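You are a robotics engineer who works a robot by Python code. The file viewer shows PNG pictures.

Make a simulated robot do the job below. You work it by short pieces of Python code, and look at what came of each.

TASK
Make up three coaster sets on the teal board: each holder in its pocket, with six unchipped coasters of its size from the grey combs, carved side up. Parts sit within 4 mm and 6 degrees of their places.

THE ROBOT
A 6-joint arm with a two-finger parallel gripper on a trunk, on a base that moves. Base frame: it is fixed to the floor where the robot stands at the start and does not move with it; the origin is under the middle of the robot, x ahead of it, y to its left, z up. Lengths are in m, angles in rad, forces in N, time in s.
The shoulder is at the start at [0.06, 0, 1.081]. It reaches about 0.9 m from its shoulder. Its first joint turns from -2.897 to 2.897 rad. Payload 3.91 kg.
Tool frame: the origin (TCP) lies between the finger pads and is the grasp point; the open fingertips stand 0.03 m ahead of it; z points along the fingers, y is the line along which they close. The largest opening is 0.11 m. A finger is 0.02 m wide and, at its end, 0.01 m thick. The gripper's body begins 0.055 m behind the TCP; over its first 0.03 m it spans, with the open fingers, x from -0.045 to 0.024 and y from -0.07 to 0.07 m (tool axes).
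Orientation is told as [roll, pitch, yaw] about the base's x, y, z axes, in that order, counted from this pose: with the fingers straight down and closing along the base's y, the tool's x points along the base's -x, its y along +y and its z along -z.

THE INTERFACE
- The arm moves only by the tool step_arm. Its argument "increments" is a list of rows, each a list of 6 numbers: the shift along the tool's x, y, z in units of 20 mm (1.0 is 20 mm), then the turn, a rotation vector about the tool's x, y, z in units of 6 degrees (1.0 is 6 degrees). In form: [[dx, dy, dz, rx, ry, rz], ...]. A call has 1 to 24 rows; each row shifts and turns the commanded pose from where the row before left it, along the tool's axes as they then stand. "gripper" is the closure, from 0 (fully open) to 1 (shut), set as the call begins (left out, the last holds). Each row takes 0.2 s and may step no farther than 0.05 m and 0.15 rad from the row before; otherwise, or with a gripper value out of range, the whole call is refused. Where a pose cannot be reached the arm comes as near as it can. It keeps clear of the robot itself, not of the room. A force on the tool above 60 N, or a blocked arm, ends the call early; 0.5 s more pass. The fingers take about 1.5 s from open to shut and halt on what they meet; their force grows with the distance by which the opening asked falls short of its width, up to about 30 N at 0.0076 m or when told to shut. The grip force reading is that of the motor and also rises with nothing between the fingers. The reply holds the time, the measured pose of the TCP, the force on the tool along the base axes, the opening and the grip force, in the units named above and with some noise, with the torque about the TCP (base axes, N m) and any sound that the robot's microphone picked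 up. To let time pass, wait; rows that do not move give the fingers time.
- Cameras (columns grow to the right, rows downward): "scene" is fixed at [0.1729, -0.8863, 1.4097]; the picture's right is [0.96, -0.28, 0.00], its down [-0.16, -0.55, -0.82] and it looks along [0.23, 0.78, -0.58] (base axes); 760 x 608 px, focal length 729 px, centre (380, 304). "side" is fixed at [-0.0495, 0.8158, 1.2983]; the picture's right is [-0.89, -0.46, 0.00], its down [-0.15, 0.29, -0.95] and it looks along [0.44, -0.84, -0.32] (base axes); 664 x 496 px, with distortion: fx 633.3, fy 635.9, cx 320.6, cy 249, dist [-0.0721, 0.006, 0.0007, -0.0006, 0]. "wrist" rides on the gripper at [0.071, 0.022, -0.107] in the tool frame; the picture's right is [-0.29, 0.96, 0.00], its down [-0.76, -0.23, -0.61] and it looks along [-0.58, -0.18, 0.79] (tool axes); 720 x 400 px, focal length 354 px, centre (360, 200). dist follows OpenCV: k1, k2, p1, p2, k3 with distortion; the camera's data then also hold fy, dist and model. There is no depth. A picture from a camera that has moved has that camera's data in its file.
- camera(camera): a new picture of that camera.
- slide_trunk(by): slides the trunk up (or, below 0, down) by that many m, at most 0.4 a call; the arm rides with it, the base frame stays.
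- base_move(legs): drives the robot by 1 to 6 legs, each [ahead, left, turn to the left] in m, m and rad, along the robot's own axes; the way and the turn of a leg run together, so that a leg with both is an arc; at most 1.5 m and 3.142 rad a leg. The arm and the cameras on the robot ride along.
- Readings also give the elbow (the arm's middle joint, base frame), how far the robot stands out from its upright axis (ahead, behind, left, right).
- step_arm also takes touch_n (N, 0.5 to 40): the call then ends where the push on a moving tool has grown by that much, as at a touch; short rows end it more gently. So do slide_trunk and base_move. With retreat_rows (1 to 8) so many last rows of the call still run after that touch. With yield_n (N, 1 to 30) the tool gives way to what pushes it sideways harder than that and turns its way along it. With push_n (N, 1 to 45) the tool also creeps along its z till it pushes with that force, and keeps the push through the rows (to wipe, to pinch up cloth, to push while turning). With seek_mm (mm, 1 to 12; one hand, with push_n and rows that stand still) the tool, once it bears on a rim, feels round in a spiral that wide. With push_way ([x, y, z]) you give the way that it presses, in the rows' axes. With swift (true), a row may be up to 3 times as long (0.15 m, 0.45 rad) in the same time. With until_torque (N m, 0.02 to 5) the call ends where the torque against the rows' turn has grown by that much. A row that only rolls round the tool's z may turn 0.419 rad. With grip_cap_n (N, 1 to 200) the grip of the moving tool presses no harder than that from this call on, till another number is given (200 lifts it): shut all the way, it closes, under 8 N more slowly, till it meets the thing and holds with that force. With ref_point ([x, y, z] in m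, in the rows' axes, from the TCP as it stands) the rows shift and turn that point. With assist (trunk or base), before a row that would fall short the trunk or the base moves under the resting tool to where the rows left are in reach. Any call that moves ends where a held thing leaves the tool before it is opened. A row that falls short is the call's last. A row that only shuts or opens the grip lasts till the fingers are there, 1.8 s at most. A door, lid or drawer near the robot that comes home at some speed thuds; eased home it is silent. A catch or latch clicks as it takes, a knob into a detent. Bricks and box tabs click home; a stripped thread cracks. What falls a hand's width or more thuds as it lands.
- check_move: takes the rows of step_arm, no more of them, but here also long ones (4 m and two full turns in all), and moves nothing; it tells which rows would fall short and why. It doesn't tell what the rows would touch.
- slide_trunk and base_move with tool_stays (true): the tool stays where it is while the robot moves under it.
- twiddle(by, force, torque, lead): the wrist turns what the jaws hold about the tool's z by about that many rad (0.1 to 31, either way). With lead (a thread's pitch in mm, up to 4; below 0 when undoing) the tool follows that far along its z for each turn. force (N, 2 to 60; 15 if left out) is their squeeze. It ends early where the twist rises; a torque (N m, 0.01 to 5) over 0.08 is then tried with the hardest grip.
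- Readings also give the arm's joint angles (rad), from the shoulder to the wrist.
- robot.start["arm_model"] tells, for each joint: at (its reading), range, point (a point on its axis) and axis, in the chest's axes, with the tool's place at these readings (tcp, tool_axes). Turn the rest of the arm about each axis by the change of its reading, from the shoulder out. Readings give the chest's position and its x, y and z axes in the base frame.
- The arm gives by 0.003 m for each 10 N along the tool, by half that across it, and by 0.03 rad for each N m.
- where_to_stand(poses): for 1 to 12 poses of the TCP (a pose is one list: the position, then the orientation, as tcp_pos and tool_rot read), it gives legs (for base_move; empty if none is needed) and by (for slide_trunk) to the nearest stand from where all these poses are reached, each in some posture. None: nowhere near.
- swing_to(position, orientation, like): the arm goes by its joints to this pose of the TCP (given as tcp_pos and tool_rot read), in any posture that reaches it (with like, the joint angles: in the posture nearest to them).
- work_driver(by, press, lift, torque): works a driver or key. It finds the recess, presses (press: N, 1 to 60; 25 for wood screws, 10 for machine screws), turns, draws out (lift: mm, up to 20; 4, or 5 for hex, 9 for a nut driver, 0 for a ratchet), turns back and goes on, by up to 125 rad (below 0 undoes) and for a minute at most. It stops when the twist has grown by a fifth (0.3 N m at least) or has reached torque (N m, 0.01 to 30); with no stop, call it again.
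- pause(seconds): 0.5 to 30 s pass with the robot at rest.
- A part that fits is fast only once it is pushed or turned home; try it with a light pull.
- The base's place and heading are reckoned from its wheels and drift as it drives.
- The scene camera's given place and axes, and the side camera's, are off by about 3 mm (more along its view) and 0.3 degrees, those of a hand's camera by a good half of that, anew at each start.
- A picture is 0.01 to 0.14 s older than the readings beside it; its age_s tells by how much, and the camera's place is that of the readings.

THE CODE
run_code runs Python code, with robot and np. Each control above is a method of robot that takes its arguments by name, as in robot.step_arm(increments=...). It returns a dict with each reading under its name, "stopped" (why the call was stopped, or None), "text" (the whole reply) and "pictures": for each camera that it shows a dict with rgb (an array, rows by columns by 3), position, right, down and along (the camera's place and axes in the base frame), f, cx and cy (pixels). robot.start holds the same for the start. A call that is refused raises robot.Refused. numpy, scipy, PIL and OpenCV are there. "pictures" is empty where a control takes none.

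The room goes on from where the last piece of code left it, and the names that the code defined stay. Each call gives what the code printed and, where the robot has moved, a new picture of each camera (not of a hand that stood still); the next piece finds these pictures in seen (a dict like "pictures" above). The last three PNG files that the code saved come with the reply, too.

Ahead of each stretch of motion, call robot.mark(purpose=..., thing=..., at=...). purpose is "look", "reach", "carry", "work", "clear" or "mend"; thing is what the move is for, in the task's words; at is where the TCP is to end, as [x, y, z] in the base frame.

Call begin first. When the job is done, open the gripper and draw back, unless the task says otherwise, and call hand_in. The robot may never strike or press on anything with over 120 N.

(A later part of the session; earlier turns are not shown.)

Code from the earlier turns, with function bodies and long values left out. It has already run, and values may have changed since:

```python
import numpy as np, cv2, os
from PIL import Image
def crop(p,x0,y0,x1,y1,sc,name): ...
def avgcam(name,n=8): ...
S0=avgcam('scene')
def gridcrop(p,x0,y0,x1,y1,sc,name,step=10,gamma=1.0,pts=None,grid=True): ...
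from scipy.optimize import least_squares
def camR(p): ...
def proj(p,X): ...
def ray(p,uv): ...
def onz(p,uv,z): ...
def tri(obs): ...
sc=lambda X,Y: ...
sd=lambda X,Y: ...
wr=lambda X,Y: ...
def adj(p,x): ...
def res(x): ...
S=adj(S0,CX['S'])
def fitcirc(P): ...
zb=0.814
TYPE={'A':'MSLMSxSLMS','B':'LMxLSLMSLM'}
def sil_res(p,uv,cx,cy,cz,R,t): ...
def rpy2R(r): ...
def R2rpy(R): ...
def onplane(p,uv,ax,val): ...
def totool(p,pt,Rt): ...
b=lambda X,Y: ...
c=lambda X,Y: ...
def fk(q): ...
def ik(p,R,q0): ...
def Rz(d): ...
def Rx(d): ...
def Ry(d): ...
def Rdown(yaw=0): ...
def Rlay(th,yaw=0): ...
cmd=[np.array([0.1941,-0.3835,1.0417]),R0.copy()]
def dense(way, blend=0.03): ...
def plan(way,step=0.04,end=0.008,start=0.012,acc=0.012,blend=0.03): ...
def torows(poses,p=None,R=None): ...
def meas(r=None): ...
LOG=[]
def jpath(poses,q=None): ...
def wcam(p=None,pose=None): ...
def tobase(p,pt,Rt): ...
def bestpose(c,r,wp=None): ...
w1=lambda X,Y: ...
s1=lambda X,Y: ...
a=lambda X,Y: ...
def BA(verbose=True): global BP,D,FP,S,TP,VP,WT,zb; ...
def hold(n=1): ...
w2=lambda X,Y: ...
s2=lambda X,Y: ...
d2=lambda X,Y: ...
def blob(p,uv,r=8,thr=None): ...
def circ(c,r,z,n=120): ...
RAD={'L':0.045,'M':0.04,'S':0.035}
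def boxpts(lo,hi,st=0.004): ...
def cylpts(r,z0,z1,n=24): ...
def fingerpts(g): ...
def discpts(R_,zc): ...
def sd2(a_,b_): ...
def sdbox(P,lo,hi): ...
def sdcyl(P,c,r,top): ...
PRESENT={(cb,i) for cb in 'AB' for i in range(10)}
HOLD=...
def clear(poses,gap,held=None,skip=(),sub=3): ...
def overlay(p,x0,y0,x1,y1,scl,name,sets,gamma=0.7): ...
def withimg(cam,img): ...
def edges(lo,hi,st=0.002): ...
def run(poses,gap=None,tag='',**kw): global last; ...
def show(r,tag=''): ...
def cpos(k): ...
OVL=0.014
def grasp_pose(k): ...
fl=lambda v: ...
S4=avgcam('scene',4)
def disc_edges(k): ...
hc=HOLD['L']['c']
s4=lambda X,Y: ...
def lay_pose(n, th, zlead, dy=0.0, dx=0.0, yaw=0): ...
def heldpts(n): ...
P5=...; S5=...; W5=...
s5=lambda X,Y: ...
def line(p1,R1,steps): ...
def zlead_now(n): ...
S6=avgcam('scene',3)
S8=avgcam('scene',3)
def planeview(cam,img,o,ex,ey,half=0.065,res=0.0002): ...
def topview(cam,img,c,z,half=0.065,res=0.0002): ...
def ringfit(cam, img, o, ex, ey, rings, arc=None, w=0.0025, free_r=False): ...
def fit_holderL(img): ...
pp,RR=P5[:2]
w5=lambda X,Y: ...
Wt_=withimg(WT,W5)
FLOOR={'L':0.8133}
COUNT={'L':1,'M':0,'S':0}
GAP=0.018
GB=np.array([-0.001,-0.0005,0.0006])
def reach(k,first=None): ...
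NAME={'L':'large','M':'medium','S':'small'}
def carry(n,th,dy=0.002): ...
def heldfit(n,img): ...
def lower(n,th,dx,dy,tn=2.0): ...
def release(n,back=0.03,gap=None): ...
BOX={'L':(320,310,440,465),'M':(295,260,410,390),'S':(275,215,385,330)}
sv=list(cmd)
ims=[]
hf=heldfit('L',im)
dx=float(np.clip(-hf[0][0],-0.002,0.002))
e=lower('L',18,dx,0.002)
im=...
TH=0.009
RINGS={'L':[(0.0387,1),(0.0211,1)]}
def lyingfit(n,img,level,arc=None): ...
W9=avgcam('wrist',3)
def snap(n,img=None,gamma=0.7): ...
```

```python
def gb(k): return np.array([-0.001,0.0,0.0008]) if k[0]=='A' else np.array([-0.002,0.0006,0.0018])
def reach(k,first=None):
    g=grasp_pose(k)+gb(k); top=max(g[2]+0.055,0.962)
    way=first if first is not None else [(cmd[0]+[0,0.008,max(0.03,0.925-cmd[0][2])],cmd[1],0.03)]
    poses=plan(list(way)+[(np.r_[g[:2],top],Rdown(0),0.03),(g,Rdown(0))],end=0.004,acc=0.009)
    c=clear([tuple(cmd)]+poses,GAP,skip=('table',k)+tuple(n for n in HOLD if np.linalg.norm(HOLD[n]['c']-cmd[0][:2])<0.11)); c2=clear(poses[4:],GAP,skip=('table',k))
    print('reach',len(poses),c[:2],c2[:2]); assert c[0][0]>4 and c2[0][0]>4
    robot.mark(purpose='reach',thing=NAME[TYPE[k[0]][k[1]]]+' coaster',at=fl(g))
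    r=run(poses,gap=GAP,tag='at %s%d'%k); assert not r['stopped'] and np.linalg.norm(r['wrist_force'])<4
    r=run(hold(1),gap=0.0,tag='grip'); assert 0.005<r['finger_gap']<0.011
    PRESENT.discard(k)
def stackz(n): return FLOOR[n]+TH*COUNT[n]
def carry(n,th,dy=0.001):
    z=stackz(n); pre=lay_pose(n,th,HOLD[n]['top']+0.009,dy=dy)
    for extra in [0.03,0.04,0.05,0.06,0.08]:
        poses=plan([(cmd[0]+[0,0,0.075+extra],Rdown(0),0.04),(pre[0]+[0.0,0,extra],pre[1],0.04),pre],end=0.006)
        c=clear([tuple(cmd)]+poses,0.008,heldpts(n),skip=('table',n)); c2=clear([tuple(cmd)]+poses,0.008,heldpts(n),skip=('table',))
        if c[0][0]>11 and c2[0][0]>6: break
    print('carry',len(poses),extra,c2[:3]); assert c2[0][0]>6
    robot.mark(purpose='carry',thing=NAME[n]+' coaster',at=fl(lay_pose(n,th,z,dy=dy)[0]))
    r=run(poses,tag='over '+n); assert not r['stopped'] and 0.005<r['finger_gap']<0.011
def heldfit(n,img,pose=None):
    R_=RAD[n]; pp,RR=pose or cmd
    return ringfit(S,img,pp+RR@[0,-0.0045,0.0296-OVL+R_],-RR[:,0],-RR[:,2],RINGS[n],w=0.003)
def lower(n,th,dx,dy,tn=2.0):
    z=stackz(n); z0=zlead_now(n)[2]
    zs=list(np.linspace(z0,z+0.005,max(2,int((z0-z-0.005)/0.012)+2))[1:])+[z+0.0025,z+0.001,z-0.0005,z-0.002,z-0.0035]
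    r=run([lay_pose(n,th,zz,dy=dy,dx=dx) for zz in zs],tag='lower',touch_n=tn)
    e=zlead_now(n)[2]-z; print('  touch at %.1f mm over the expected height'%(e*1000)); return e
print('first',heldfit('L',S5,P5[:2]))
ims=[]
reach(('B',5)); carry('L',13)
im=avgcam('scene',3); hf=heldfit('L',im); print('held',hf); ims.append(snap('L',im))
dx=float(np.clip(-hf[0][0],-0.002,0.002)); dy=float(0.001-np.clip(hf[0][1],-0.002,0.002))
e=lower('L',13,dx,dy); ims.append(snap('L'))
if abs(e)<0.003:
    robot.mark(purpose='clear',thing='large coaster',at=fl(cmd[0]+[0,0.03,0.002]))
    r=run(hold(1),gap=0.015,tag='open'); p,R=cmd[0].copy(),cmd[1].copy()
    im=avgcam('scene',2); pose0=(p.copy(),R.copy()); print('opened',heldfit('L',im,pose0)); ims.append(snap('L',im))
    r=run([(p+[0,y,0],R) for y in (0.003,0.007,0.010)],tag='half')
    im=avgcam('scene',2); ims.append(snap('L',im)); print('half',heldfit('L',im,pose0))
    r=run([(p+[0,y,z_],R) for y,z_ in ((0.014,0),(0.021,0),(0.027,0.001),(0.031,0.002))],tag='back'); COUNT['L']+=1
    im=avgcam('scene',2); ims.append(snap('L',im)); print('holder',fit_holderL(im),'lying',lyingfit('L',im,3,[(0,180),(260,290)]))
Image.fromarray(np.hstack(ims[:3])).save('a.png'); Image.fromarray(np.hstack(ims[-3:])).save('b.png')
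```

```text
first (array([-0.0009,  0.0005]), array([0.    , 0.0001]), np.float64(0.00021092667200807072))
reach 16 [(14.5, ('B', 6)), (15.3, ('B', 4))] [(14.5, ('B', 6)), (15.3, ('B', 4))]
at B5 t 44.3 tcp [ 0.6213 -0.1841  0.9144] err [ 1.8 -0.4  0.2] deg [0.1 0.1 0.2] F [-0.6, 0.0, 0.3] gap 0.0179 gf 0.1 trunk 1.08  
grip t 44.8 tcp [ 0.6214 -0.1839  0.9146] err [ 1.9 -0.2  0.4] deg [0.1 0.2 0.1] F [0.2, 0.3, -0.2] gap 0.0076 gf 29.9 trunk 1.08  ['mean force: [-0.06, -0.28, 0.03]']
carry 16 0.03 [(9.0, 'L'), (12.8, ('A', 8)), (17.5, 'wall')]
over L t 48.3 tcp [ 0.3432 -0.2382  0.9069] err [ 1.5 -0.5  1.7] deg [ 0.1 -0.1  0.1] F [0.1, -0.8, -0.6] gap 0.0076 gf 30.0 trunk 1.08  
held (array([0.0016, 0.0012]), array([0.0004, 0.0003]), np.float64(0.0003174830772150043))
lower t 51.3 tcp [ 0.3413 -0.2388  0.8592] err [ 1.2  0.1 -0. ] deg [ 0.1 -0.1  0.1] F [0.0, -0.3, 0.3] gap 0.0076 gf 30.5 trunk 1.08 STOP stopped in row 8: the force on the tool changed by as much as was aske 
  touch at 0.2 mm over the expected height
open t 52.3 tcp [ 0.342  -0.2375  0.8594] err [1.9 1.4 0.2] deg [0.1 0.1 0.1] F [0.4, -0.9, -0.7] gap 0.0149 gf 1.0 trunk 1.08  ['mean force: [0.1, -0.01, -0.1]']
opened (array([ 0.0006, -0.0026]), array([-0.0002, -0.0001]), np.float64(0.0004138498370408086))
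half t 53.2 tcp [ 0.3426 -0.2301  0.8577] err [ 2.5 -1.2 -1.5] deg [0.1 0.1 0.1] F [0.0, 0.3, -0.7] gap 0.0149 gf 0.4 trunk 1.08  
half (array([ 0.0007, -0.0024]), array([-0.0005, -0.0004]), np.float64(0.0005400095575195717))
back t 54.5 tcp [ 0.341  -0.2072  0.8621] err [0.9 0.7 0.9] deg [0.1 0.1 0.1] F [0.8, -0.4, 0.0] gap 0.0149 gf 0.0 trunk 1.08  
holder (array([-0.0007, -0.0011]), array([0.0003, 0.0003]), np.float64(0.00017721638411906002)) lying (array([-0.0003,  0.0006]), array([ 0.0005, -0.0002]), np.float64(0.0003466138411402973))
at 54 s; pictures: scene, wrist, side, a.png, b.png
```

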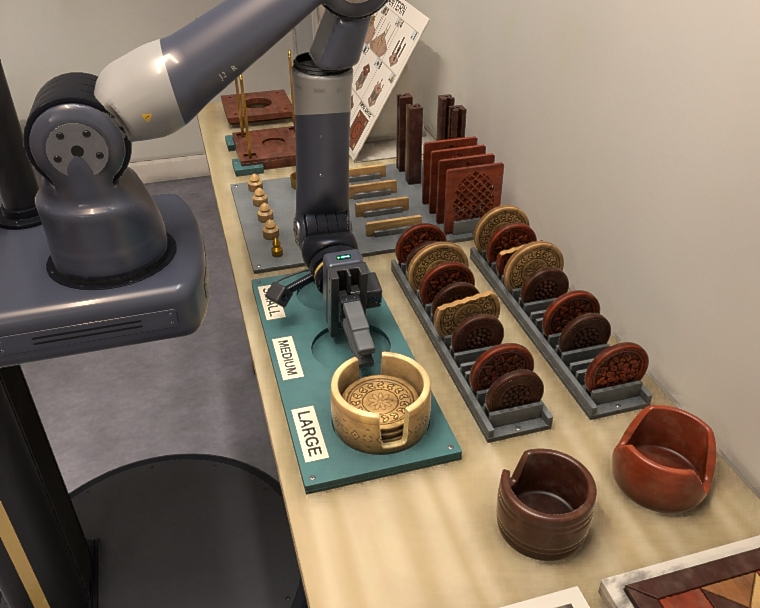

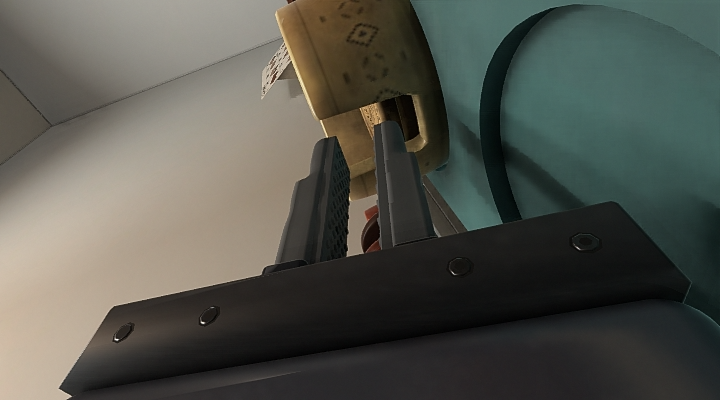

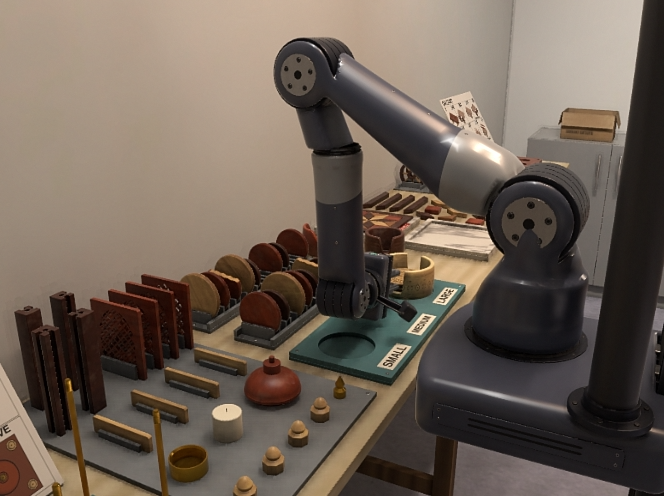

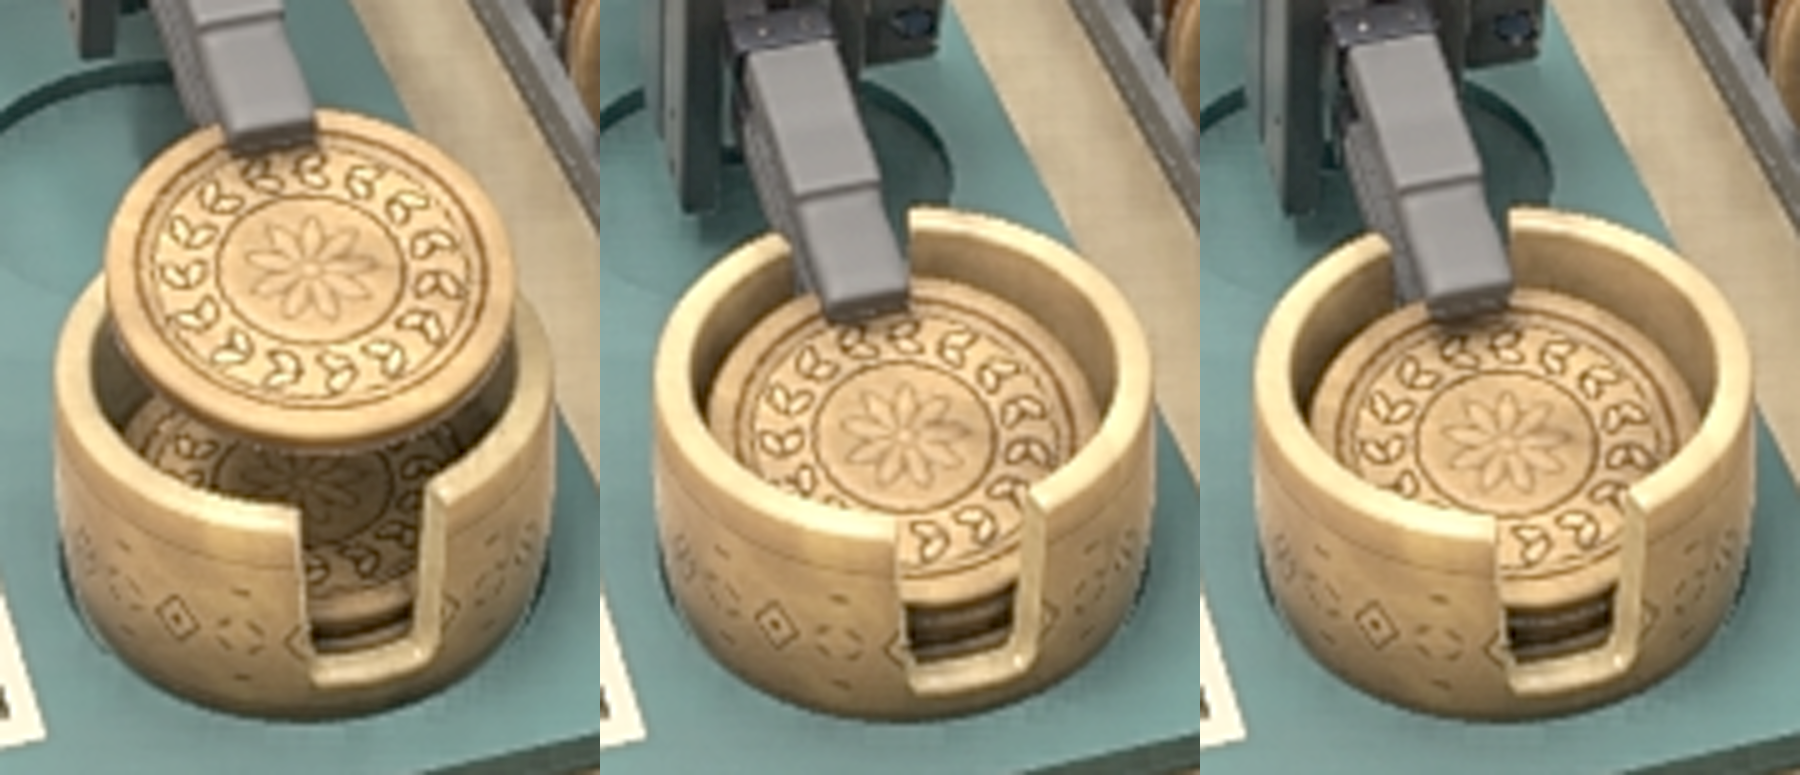

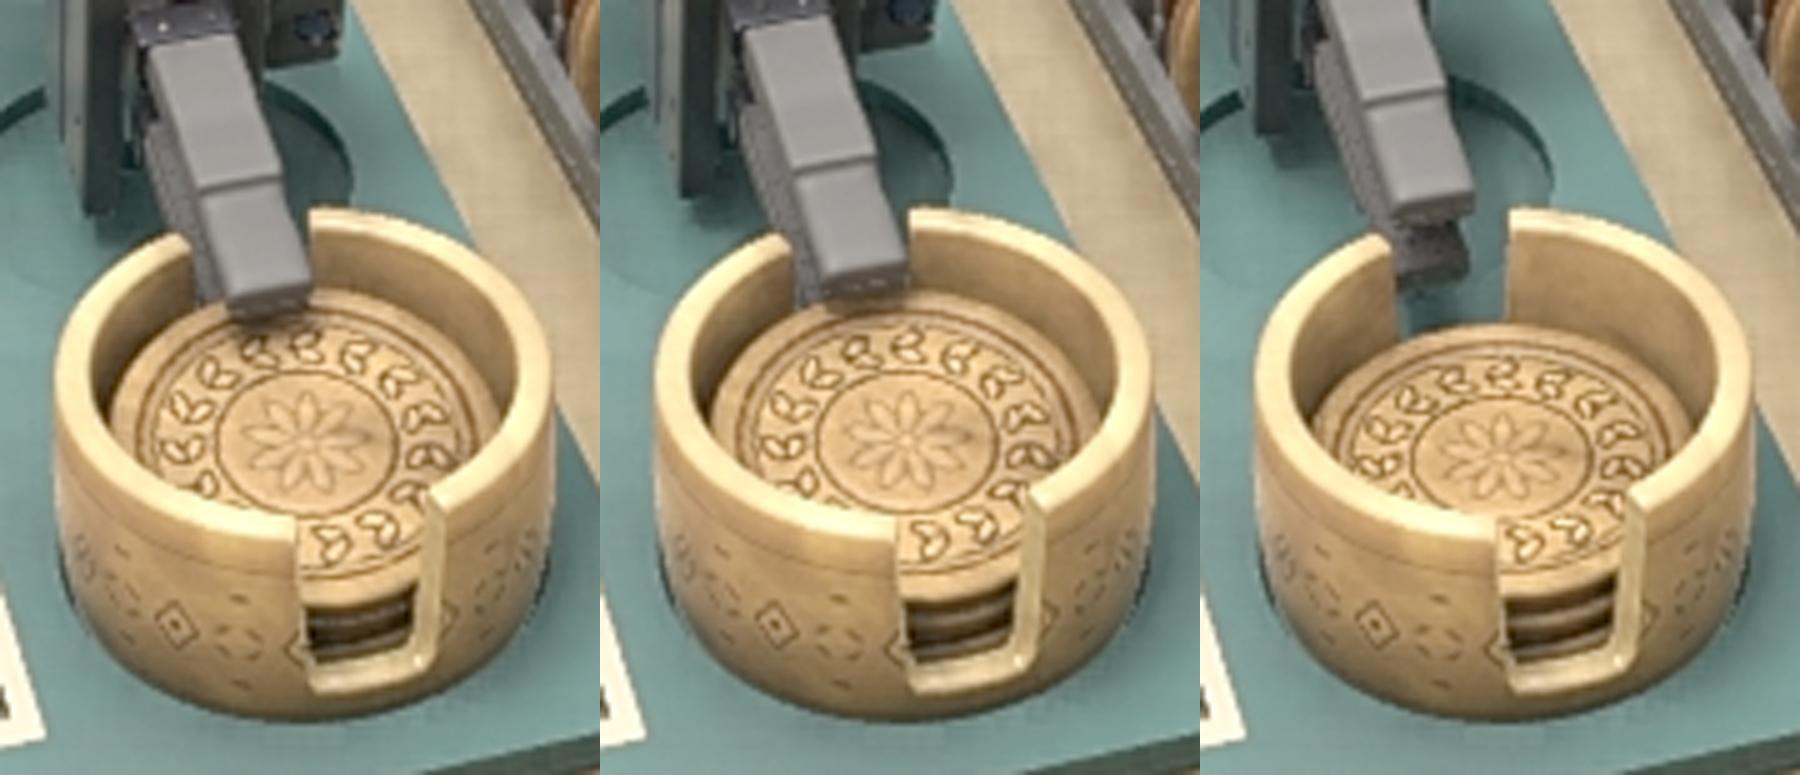

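```python
def gb(k): return np.array([-0.0012,0.0,0.0005]) if k[0]=='A' else np.array([-0.0018,0.0006,0.0008])
def dy0(n,th): return (0.0085*np.sin(np.radians(th))+2*RAD[n]*(1-np.cos(np.radians(th))))/2
def lower(n,th,dx,dy,tn=3.0,dz=0.0):
    z=stackz(n)+dz; z0=zlead_now(n)[2]
    zs=list(np.linspace(z0,z+0.004,max(2,int((z0-z-0.004)/0.012)+2))[1:])+[z+0.0015,z]
    r=run([lay_pose(n,th,zz,dy=dy,dx=dx) for zz in zs],tag='lower',touch_n=tn)
    e=zlead_now(n)[2]-z; print('  ends %.1f mm over the expected height'%(e*1000)); return e
def holderfit(n,img):
    o,dr,e=ringfit(S,img,np.r_[HOLD[n]['c'],HOLD[n]['top']],[1,0,0],[0,1,0],HR[n],arc=HA[n],free_r=True); return HOLD[n]['c']+o,e
HR={'L':[(0.0478,1),(0.0553,-1)]}; HA={'L':[(-65,65),(115,245)]}
def one(k,th,gap=0.015,ybias=0.0015,dyextra=0.0):
    n=TYPE[k[0]][k[1]]; ims=[]
    reach(k); carry(n,th,dy=dy0(n,th)+dyextra)
    im=avgcam('scene',3); hf=heldfit(n,im); print('held',hf); ims.append(snap(n,im))
    dx=float(np.clip(-hf[0][0],-0.0025,0.0025)); dy=float(dy0(n,th)+dyextra-0.5*np.clip(hf[0][1]-ybias,-0.002,0.002))
    e=lower(n,th,dx,dy); ims.append(snap(n)); ok=abs(e)<0.003
    if ok:
        release(n,gap=gap); im=avgcam('scene',3); ims.append(snap(n,im))
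        c,e_=holderfit(n,im); ly=lyingfit(n,im,COUNT[n],[(0,180),(260,290)] if COUNT[n]<5 else None)
        print('holder',c,'off pocket',((c-POCK[n])*1000).round(1),'coaster off pocket',((HOLD[n]['c']+ly[0]-POCK[n])*1000).round(1),'fit',round(ly[2],5))
        if np.linalg.norm(c-HOLD[n]['c'])<0.003: HOLD[n]['c']=c
    return ok,np.hstack(ims)
POCK={'L':np.array([0.3417,-0.2958]),'M':np.array([0.3422,-0.1554]),'S':np.array([0.342,-0.025])}
HOLD['L']['c']=holderfit('L',im)[0]; print(HOLD['L']['c'])
ok,I1=one(('B',3),12,dyextra=0.0005); Image.fromarray(I1).save('a.png')
if ok:
    ok,I2=one(('B',0),11.5,gap=0.0145,dyextra=0.0003); Image.fromarray(I2).save('b.png')
```

```text
[ 0.3413 -0.2972]
reach 17 [(12.7, 'board'), (13.3, ('B', 2))] [(13.3, ('B', 2)), (15.9, ('B', 4))]
at B3 t 58.3 tcp [ 0.6229 -0.1103  0.9129] err [ 3.2 -0.5 -0.3] deg [ 0.1  0.2 -0. ] F [0.2, 1.1, 0.3] gap 0.0181 gf 0.0 trunk 1.08  
grip t 58.8 tcp [ 0.6235 -0.1111  0.9136] err [ 3.8 -1.3  0.4] deg [-0.1  0.3 -0.1] F [-0.9, 0.3, 0.3] gap 0.0079 gf 29.5 trunk 1.08  ['mean force: [0.2, -0.42, 0.3]']
carry 17 0.04 [(9.0, 'L'), (13.6, ('A', 5)), (17.3, 'wall')]
over L t 62.5 tcp [ 0.3423 -0.2396  0.9031] err [ 1.  -2.3 -0.3] deg [ 0.1 -0.1 -0.1] F [0.9, 0.3, -1.1] gap 0.0079 gf 29.5 trunk 1.08  
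held (array([-0.0029, -0.002 ]), array([0.0003, 0.0003]), np.float64(0.00037112066406163745))
lower t 64.3 tcp [ 0.3454 -0.2372  0.8806] err [ 1.6 -0.9 -0. ] deg [ 0.2 -0.2 -0.1] F [0.7, 0.1, -0.7] gap 0.0079 gf 29.8 trunk 1.0799 STOP stopped in row 3: the force on the tool changed by as much as was aske 
  ends 14.4 mm over the expected height
at 64 s; pictures: scene, wrist, side, a.png
```

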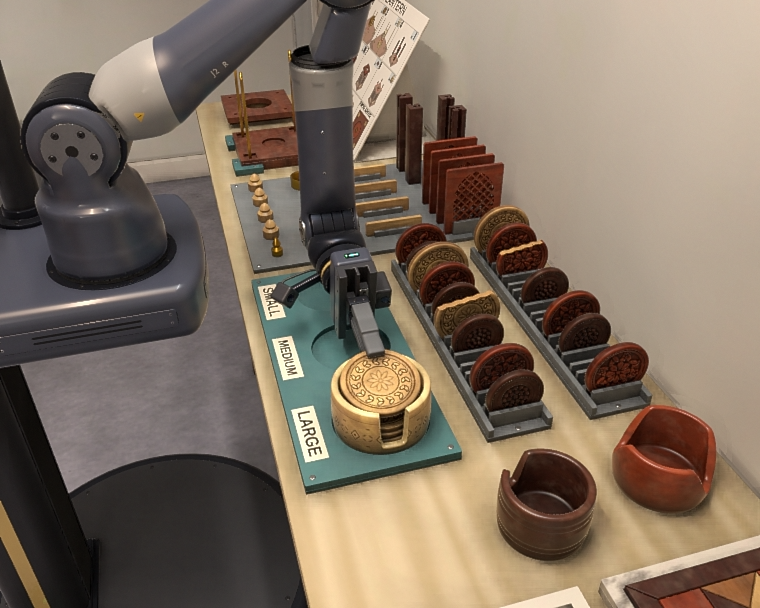

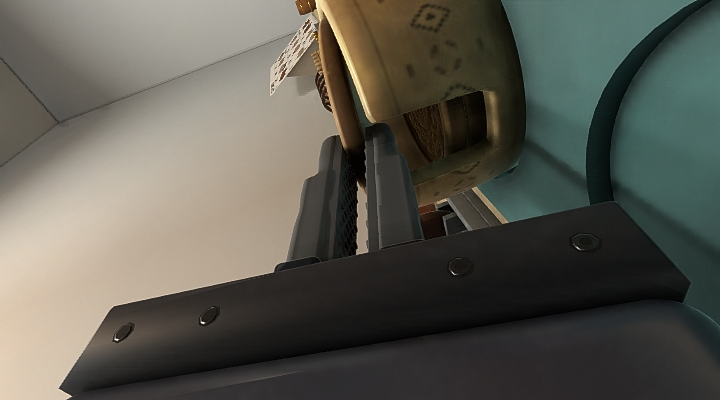

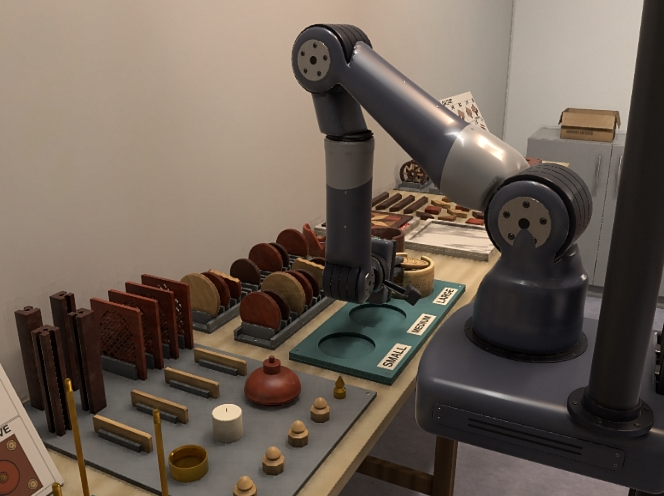

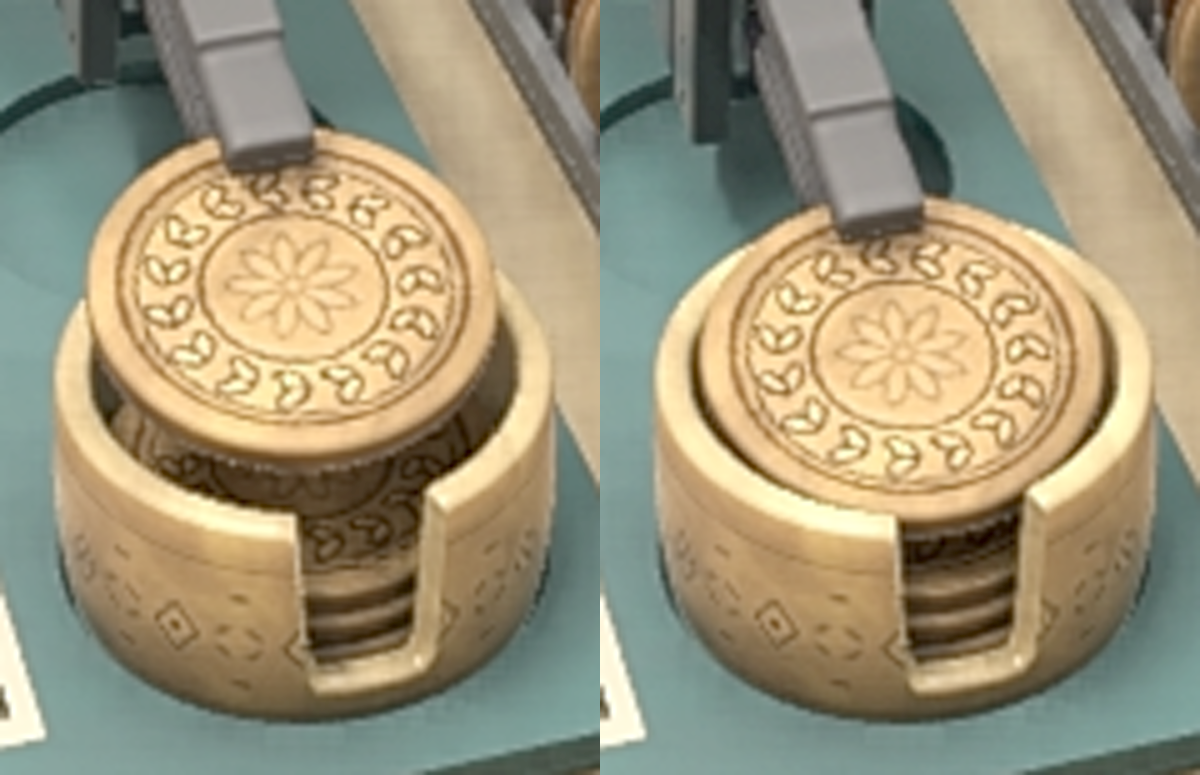

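```python
def fingerfit(img,pose=None,gap=0.008):
    pp,RR=pose or cmd; xs=np.linspace(-0.018,0.018,181); zs=np.linspace(-0.035,-0.004,30)
    P=np.array([[x,-(gap/2+0.0138),z] for z in zs for x in xs])@RR.T+pp
    uv=(proj(S,P)-0.5).astype(np.float32).reshape(len(zs),len(xs),2)
    v=cv2.remap(img['rgb'].astype(np.float32),uv[...,0],uv[...,1],cv2.INTER_CUBIC)[...,0].mean(0); d=np.gradient(v)
    i1=d[:80].argmax(); i2=100+d[100:].argmin()
    return -(xs[i1]+xs[i2])/2, xs[i2]-xs[i1]
im=avgcam('scene',3)
print('first',fingerfit(S5,P5[:2]),'now',fingerfit(im),heldfit('L',im),holderfit('L',im))
def notchx(img,n='L'):
    c=HOLD[n]['c']; xs=np.linspace(-0.022,0.022,221); zs=np.linspace(0.852,0.864,10); out=[]
    P=np.array([[c[0]+x,c[1]+0.0457,z] for z in zs for x in xs]); uv=(proj(S,P)-0.5).astype(np.float32).reshape(len(zs),len(xs),2)
    v=cv2.remap(img['rgb'].astype(np.float32),uv[...,0],uv[...,1],cv2.INTER_CUBIC); d=np.gradient((v[...,0]-v[...,2]).mean(0))
    return c[0]+xs[d[:90].argmin()],c[0]+xs[130+d[130:].argmax()]
print(notchx(S4),notchx(S8))
Image.fromarray(np.hstack([topview(S,S8,HOLD['L']['c'],0.8685),topview(S,im,HOLD['L']['c'],0.8685)])).save('a.png')
overlay(withimg(WT,avgcam('wrist',3)),280,0,480,220,5,'b.png',[(heldpts('L')[np.r_[0:60,120:180]],(0,255,0))])
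```

```text
first (np.float64(0.0014999999999999996), np.float64(0.0202)) now (np.float64(0.0014999999999999996), np.float64(0.020599999999999997)) (array([-0.0024, -0.0004]), array([0.0003, 0.0003]), np.float64(0.0003311483064012007)) (array([ 0.3414, -0.297 ]), np.float64(0.00021455505238777715))
(np.float64(0.3274627978346535), np.float64(0.35546279783465345)) (np.float64(0.3274627978346535), np.float64(0.3542627978346535))
at 64 s; pictures: a.png, b.png
```

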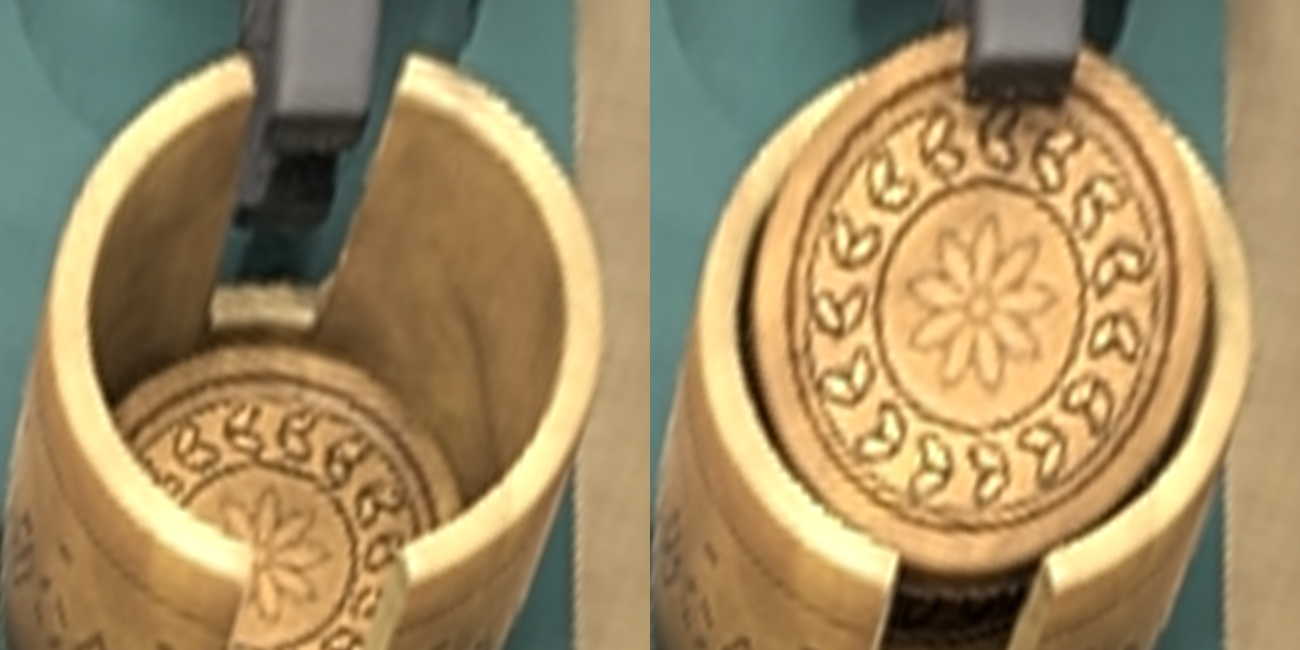

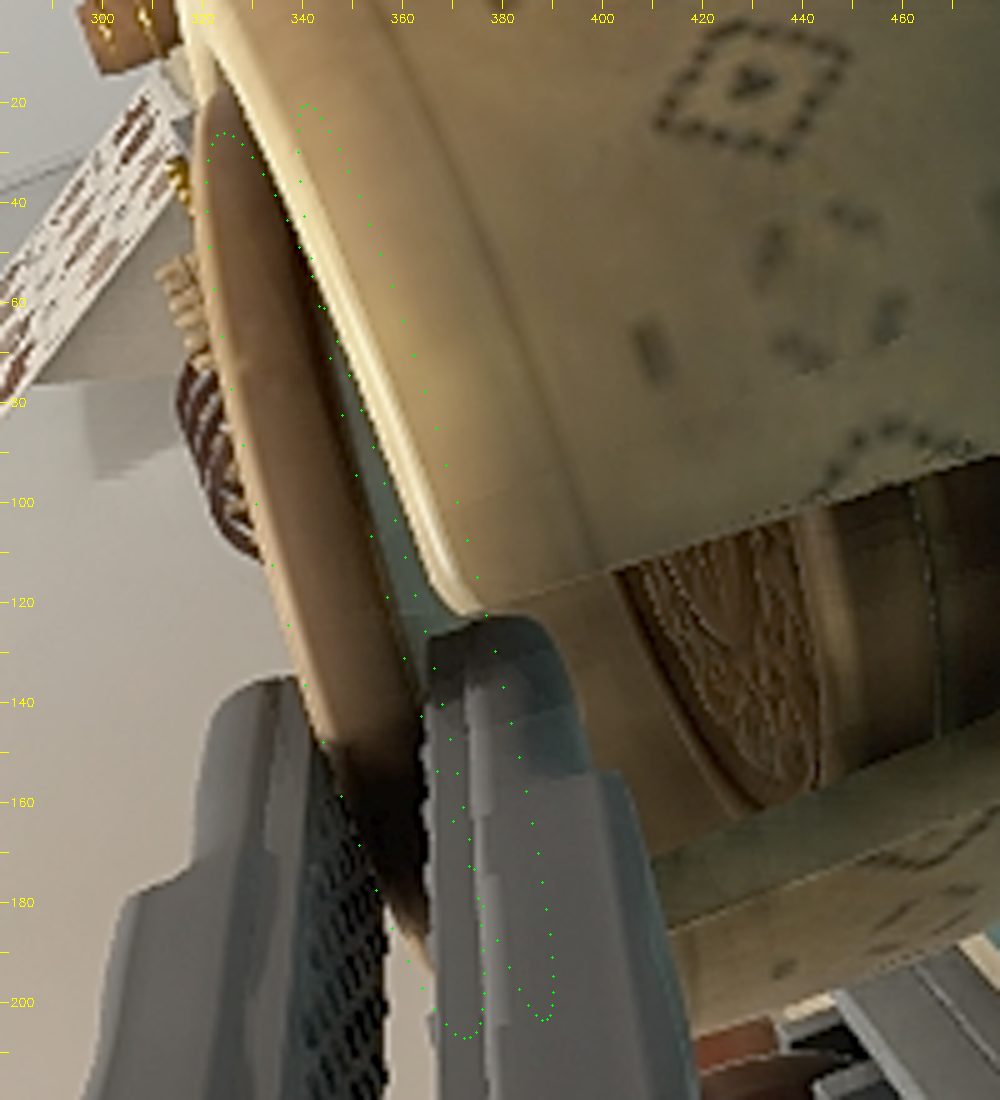

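```python
NX={'L':-0.0005,'M':0.0,'S':0.0}
def lower(n,th,dx,dy,yaw=0,tn=3.0,dz=0.0,pre=()):
    z=stackz(n)+dz; z0=zlead_now(n)[2]
    zs=list(np.linspace(z0,z+0.004,max(2,int((z0-z-0.004)/0.012)+2))[1:])+[z+0.0015,z]
    r=run(list(pre)+[lay_pose(n,th,zz,dy=dy,dx=dx,yaw=yaw) for zz in zs],tag='lower',touch_n=tn)
    e=zlead_now(n)[2]-z; print('  ends %.1f mm over the expected height'%(e*1000)); return e
def release(n,back=0.03,gap=None):
    p,R=cmd[0].copy(),cmd[1].copy(); u=-R[:,2].copy(); u[2]=0; u/=np.linalg.norm(u)
    robot.mark(purpose='clear',thing=NAME[n]+' coaster',at=fl(p+u*back))
    r=run(hold(1),gap=gap or GAP,tag='open')
    r=run([(p+u*back*t+[0,0,z_],R) for t,z_ in [(0.15,0),(0.35,0),(0.56,0),(0.8,0.0005),(1.0,0.002)]],tag='back'); COUNT[n]+=1
def after(n):
    im=avgcam('scene',3); c,e_=holderfit(n,im); ly=lyingfit(n,im,COUNT[n],[(0,180),(260,290)] if COUNT[n]<5 else None)
    print('holder',c,'off pocket',((c-POCK[n])*1000).round(1),'coaster off pocket',((HOLD[n]['c']+ly[0]-POCK[n])*1000).round(1),'fit',round(ly[2],5))
    if np.linalg.norm(c-HOLD[n]['c'])<0.003: HOLD[n]['c']=c
    return snap(n,im)
robot.mark(purpose='mend',thing='large coaster',at=fl(lay_pose('L',12,stackz('L'))[0]))
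z0=zlead_now('L')[2]; dy=dy0('L',12)+0.001
e=lower('L',12,0.0023,dy,yaw=4.6,pre=[lay_pose('L',12,z0+0.0015,dy=dy,dx=0.0023,yaw=2.3),lay_pose('L',12,z0+0.001,dy=dy,dx=0.0023,yaw=4.6)])
ims=[snap('L')]
if abs(e)<0.003: release('L',gap=0.015); ims.append(after('L'))
Image.fromarray(np.hstack(ims)).save('a.png')
```

```text
lower t 65.9 tcp [ 0.3396 -0.2363  0.8677] err [0.9 0.5 1.5] deg [ 0.   0.1 -0.1] F [0.0, -0.3, 0.2] gap 0.0079 gf 30.5 trunk 1.08  
  ends 0.0 mm over the expected height
open t 66.6 tcp [ 0.3397 -0.2366  0.8678] err [1.  0.2 1.6] deg [ 0.   0.1 -0.1] F [-0.3, -0.4, 0.1] gap 0.0149 gf 0.2 trunk 1.08  ['mean force: [0.04, -0.18, -0.25]']
back t 68.0 tcp [ 0.3382 -0.2069  0.8695] err [1.9 0.  1.3] deg [ 0.   0.1 -0.1] F [0.6, -1.0, 0.1] gap 0.0149 gf 0.1 trunk 1.0801  
holder [ 0.3415 -0.297 ] off pocket [-0.2 -1.2] coaster off pocket [0.5 0.9] fit 0.00036
at 68 s; pictures: scene, wrist, side, a.png
```

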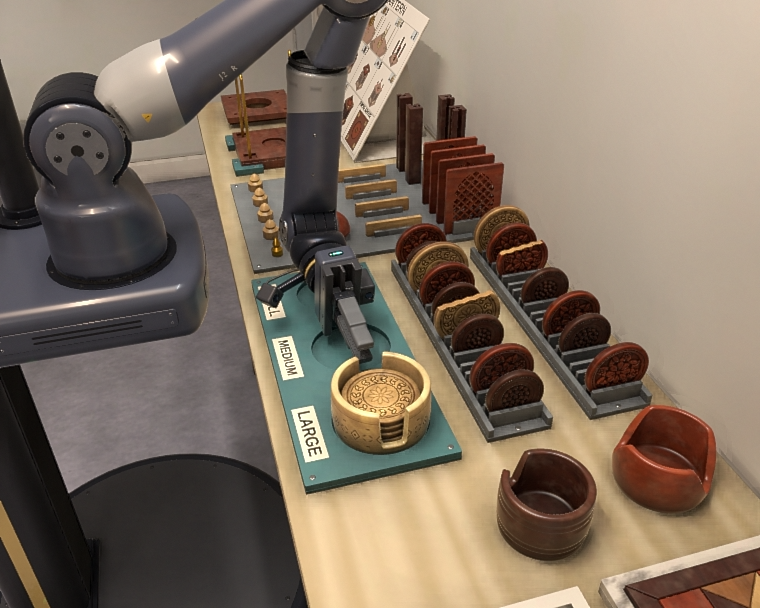

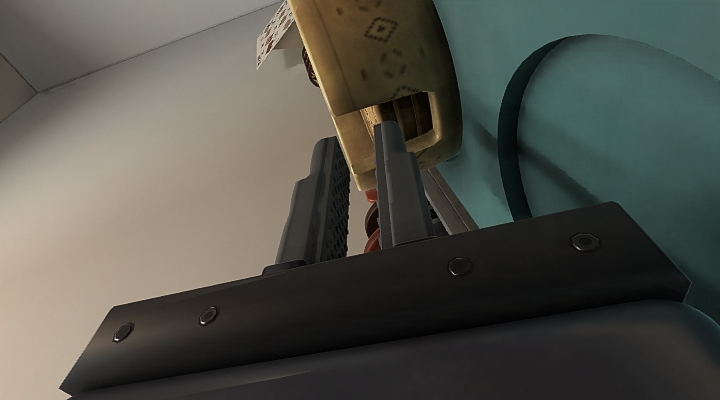

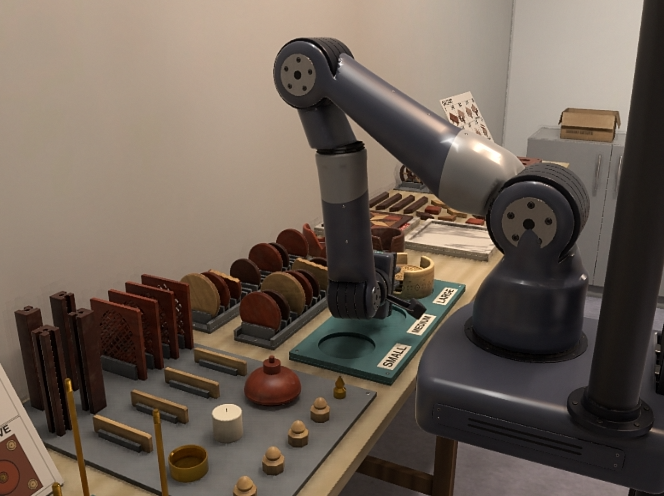

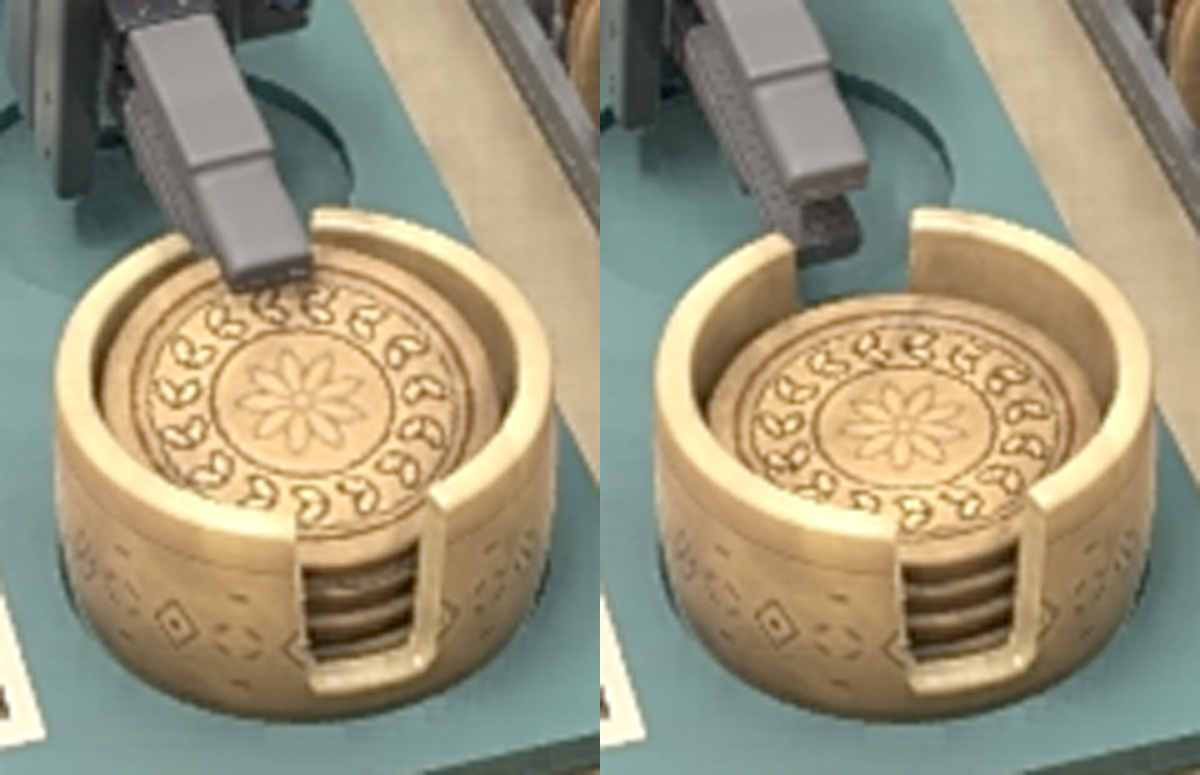

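```python
cmd[0]=cmd[0]+[0,0,0.001]
def gb(k): return np.array([-0.002,0.0,0.0004]) if k[0]=='A' else np.array([-0.0035,0.0006,0.0008])
def align(n,th,im,ybias=0.001,dyextra=0.0):
    hf=heldfit(n,im); ex,wd=fingerfit(im); print('held',hf[0],round(hf[2],5),'finger',round(ex,4),round(wd,4))
    assert abs(wd-0.0203)<0.0015 and abs(hf[0][0])<0.005
    dx=float(-hf[0][0]); dy=float(dy0(n,th)+dyextra-0.5*np.clip(hf[0][1]-ybias,-0.003,0.003))
    yaw=float(np.degrees((dx+ex-NX[n])/(RAD[n]+0.006))); yaw=float(np.sign(yaw)*max(0,abs(yaw)-0.5))
    print('  dx %.4f dy %.4f yaw %.1f'%(dx,dy,yaw)); return dx,dy,yaw
def one(k,th,gap=0.015,dyextra=0.0,first=None):
    n=TYPE[k[0]][k[1]]; ims=[]
    reach(k,first); carry(n,th,dy=dy0(n,th)+dyextra)
    im=avgcam('scene',3); ims.append(snap(n,im)); dx,dy,yaw=align(n,th,im,dyextra=dyextra)
    e=lower(n,th,dx,dy,yaw); ims.append(snap(n)); ok=abs(e)<0.003
    if ok: release(n,gap=gap); ims.append(after(n))
    return ok,np.hstack(ims)
ok,I1=one(('B',0),11.5,gap=0.0145); Image.fromarray(I1).save('a.png')
```

```text
reach 17 [(14.5, ('B', 1)), (18.7, ('A', 2))] [(14.5, ('B', 1)), (18.7, ('A', 2))]
at B0 t 72.1 tcp [0.6207 0.0021 0.9122] err [ 2.7  1.1 -1. ] deg [-0.1  0.3  0.2] F [0.2, -0.6, -1.4] gap 0.018 gf 0.0 trunk 1.0801  
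grip t 72.7 tcp [0.6193 0.0009 0.9132] err [ 1.3 -0.1 -0. ] deg [-0.1  0.3  0.2] F [-0.3, 0.0, 0.5] gap 0.0078 gf 29.8 trunk 1.0801  ['mean force: [-0.04, -0.24, 0.27]']
carry 18 0.05 [(9.0, 'L'), (14.7, ('A', 5)), (19.0, 'wall')]
over L t 76.7 tcp [ 0.3447 -0.241   0.9051] err [ 3.2 -3.4  2.6] deg [ 0.1  0.2 -0.1] F [0.2, 1.0, -0.2] gap 0.0078 gf 30.1 trunk 1.0801  
held [0.0038 0.    ] 0.00035 finger 0.0039 0.0206
  dx -0.0038 dy 0.0022 yaw 0.1
lower t 78.5 tcp [ 0.3388 -0.2374  0.8761] err [ 1.3 -0.3  1.8] deg [ 0.2  0.2 -0.1] F [1.2, -0.4, -0.9] gap 0.0078 gf 30.6 trunk 1.0801  
  ends 0.0 mm over the expected height
open t 79.7 tcp [ 0.3398 -0.2374  0.8741] err [ 2.3 -0.3 -0.2] deg [ 0.1 -0.2 -0.1] F [0.2, 0.1, 0.7] gap 0.0149 gf 0.1 trunk 1.08  ['mean force: [0.21, -0.2, -0.03]']
back t 81.1 tcp [ 0.3392 -0.2078  0.8762] err [ 1.8 -0.7 -0.1] deg [ 0.1 -0.2  0.1] F [0.2, 0.4, 0.5] gap 0.0148 gf 0.0 trunk 1.0801  
holder [ 0.3411 -0.2966] off pocket [-0.6 -0.8] coaster off pocket [-0.4  1.1] fit 0.00045
at 81 s; pictures: scene, wrist, side, a.png
```

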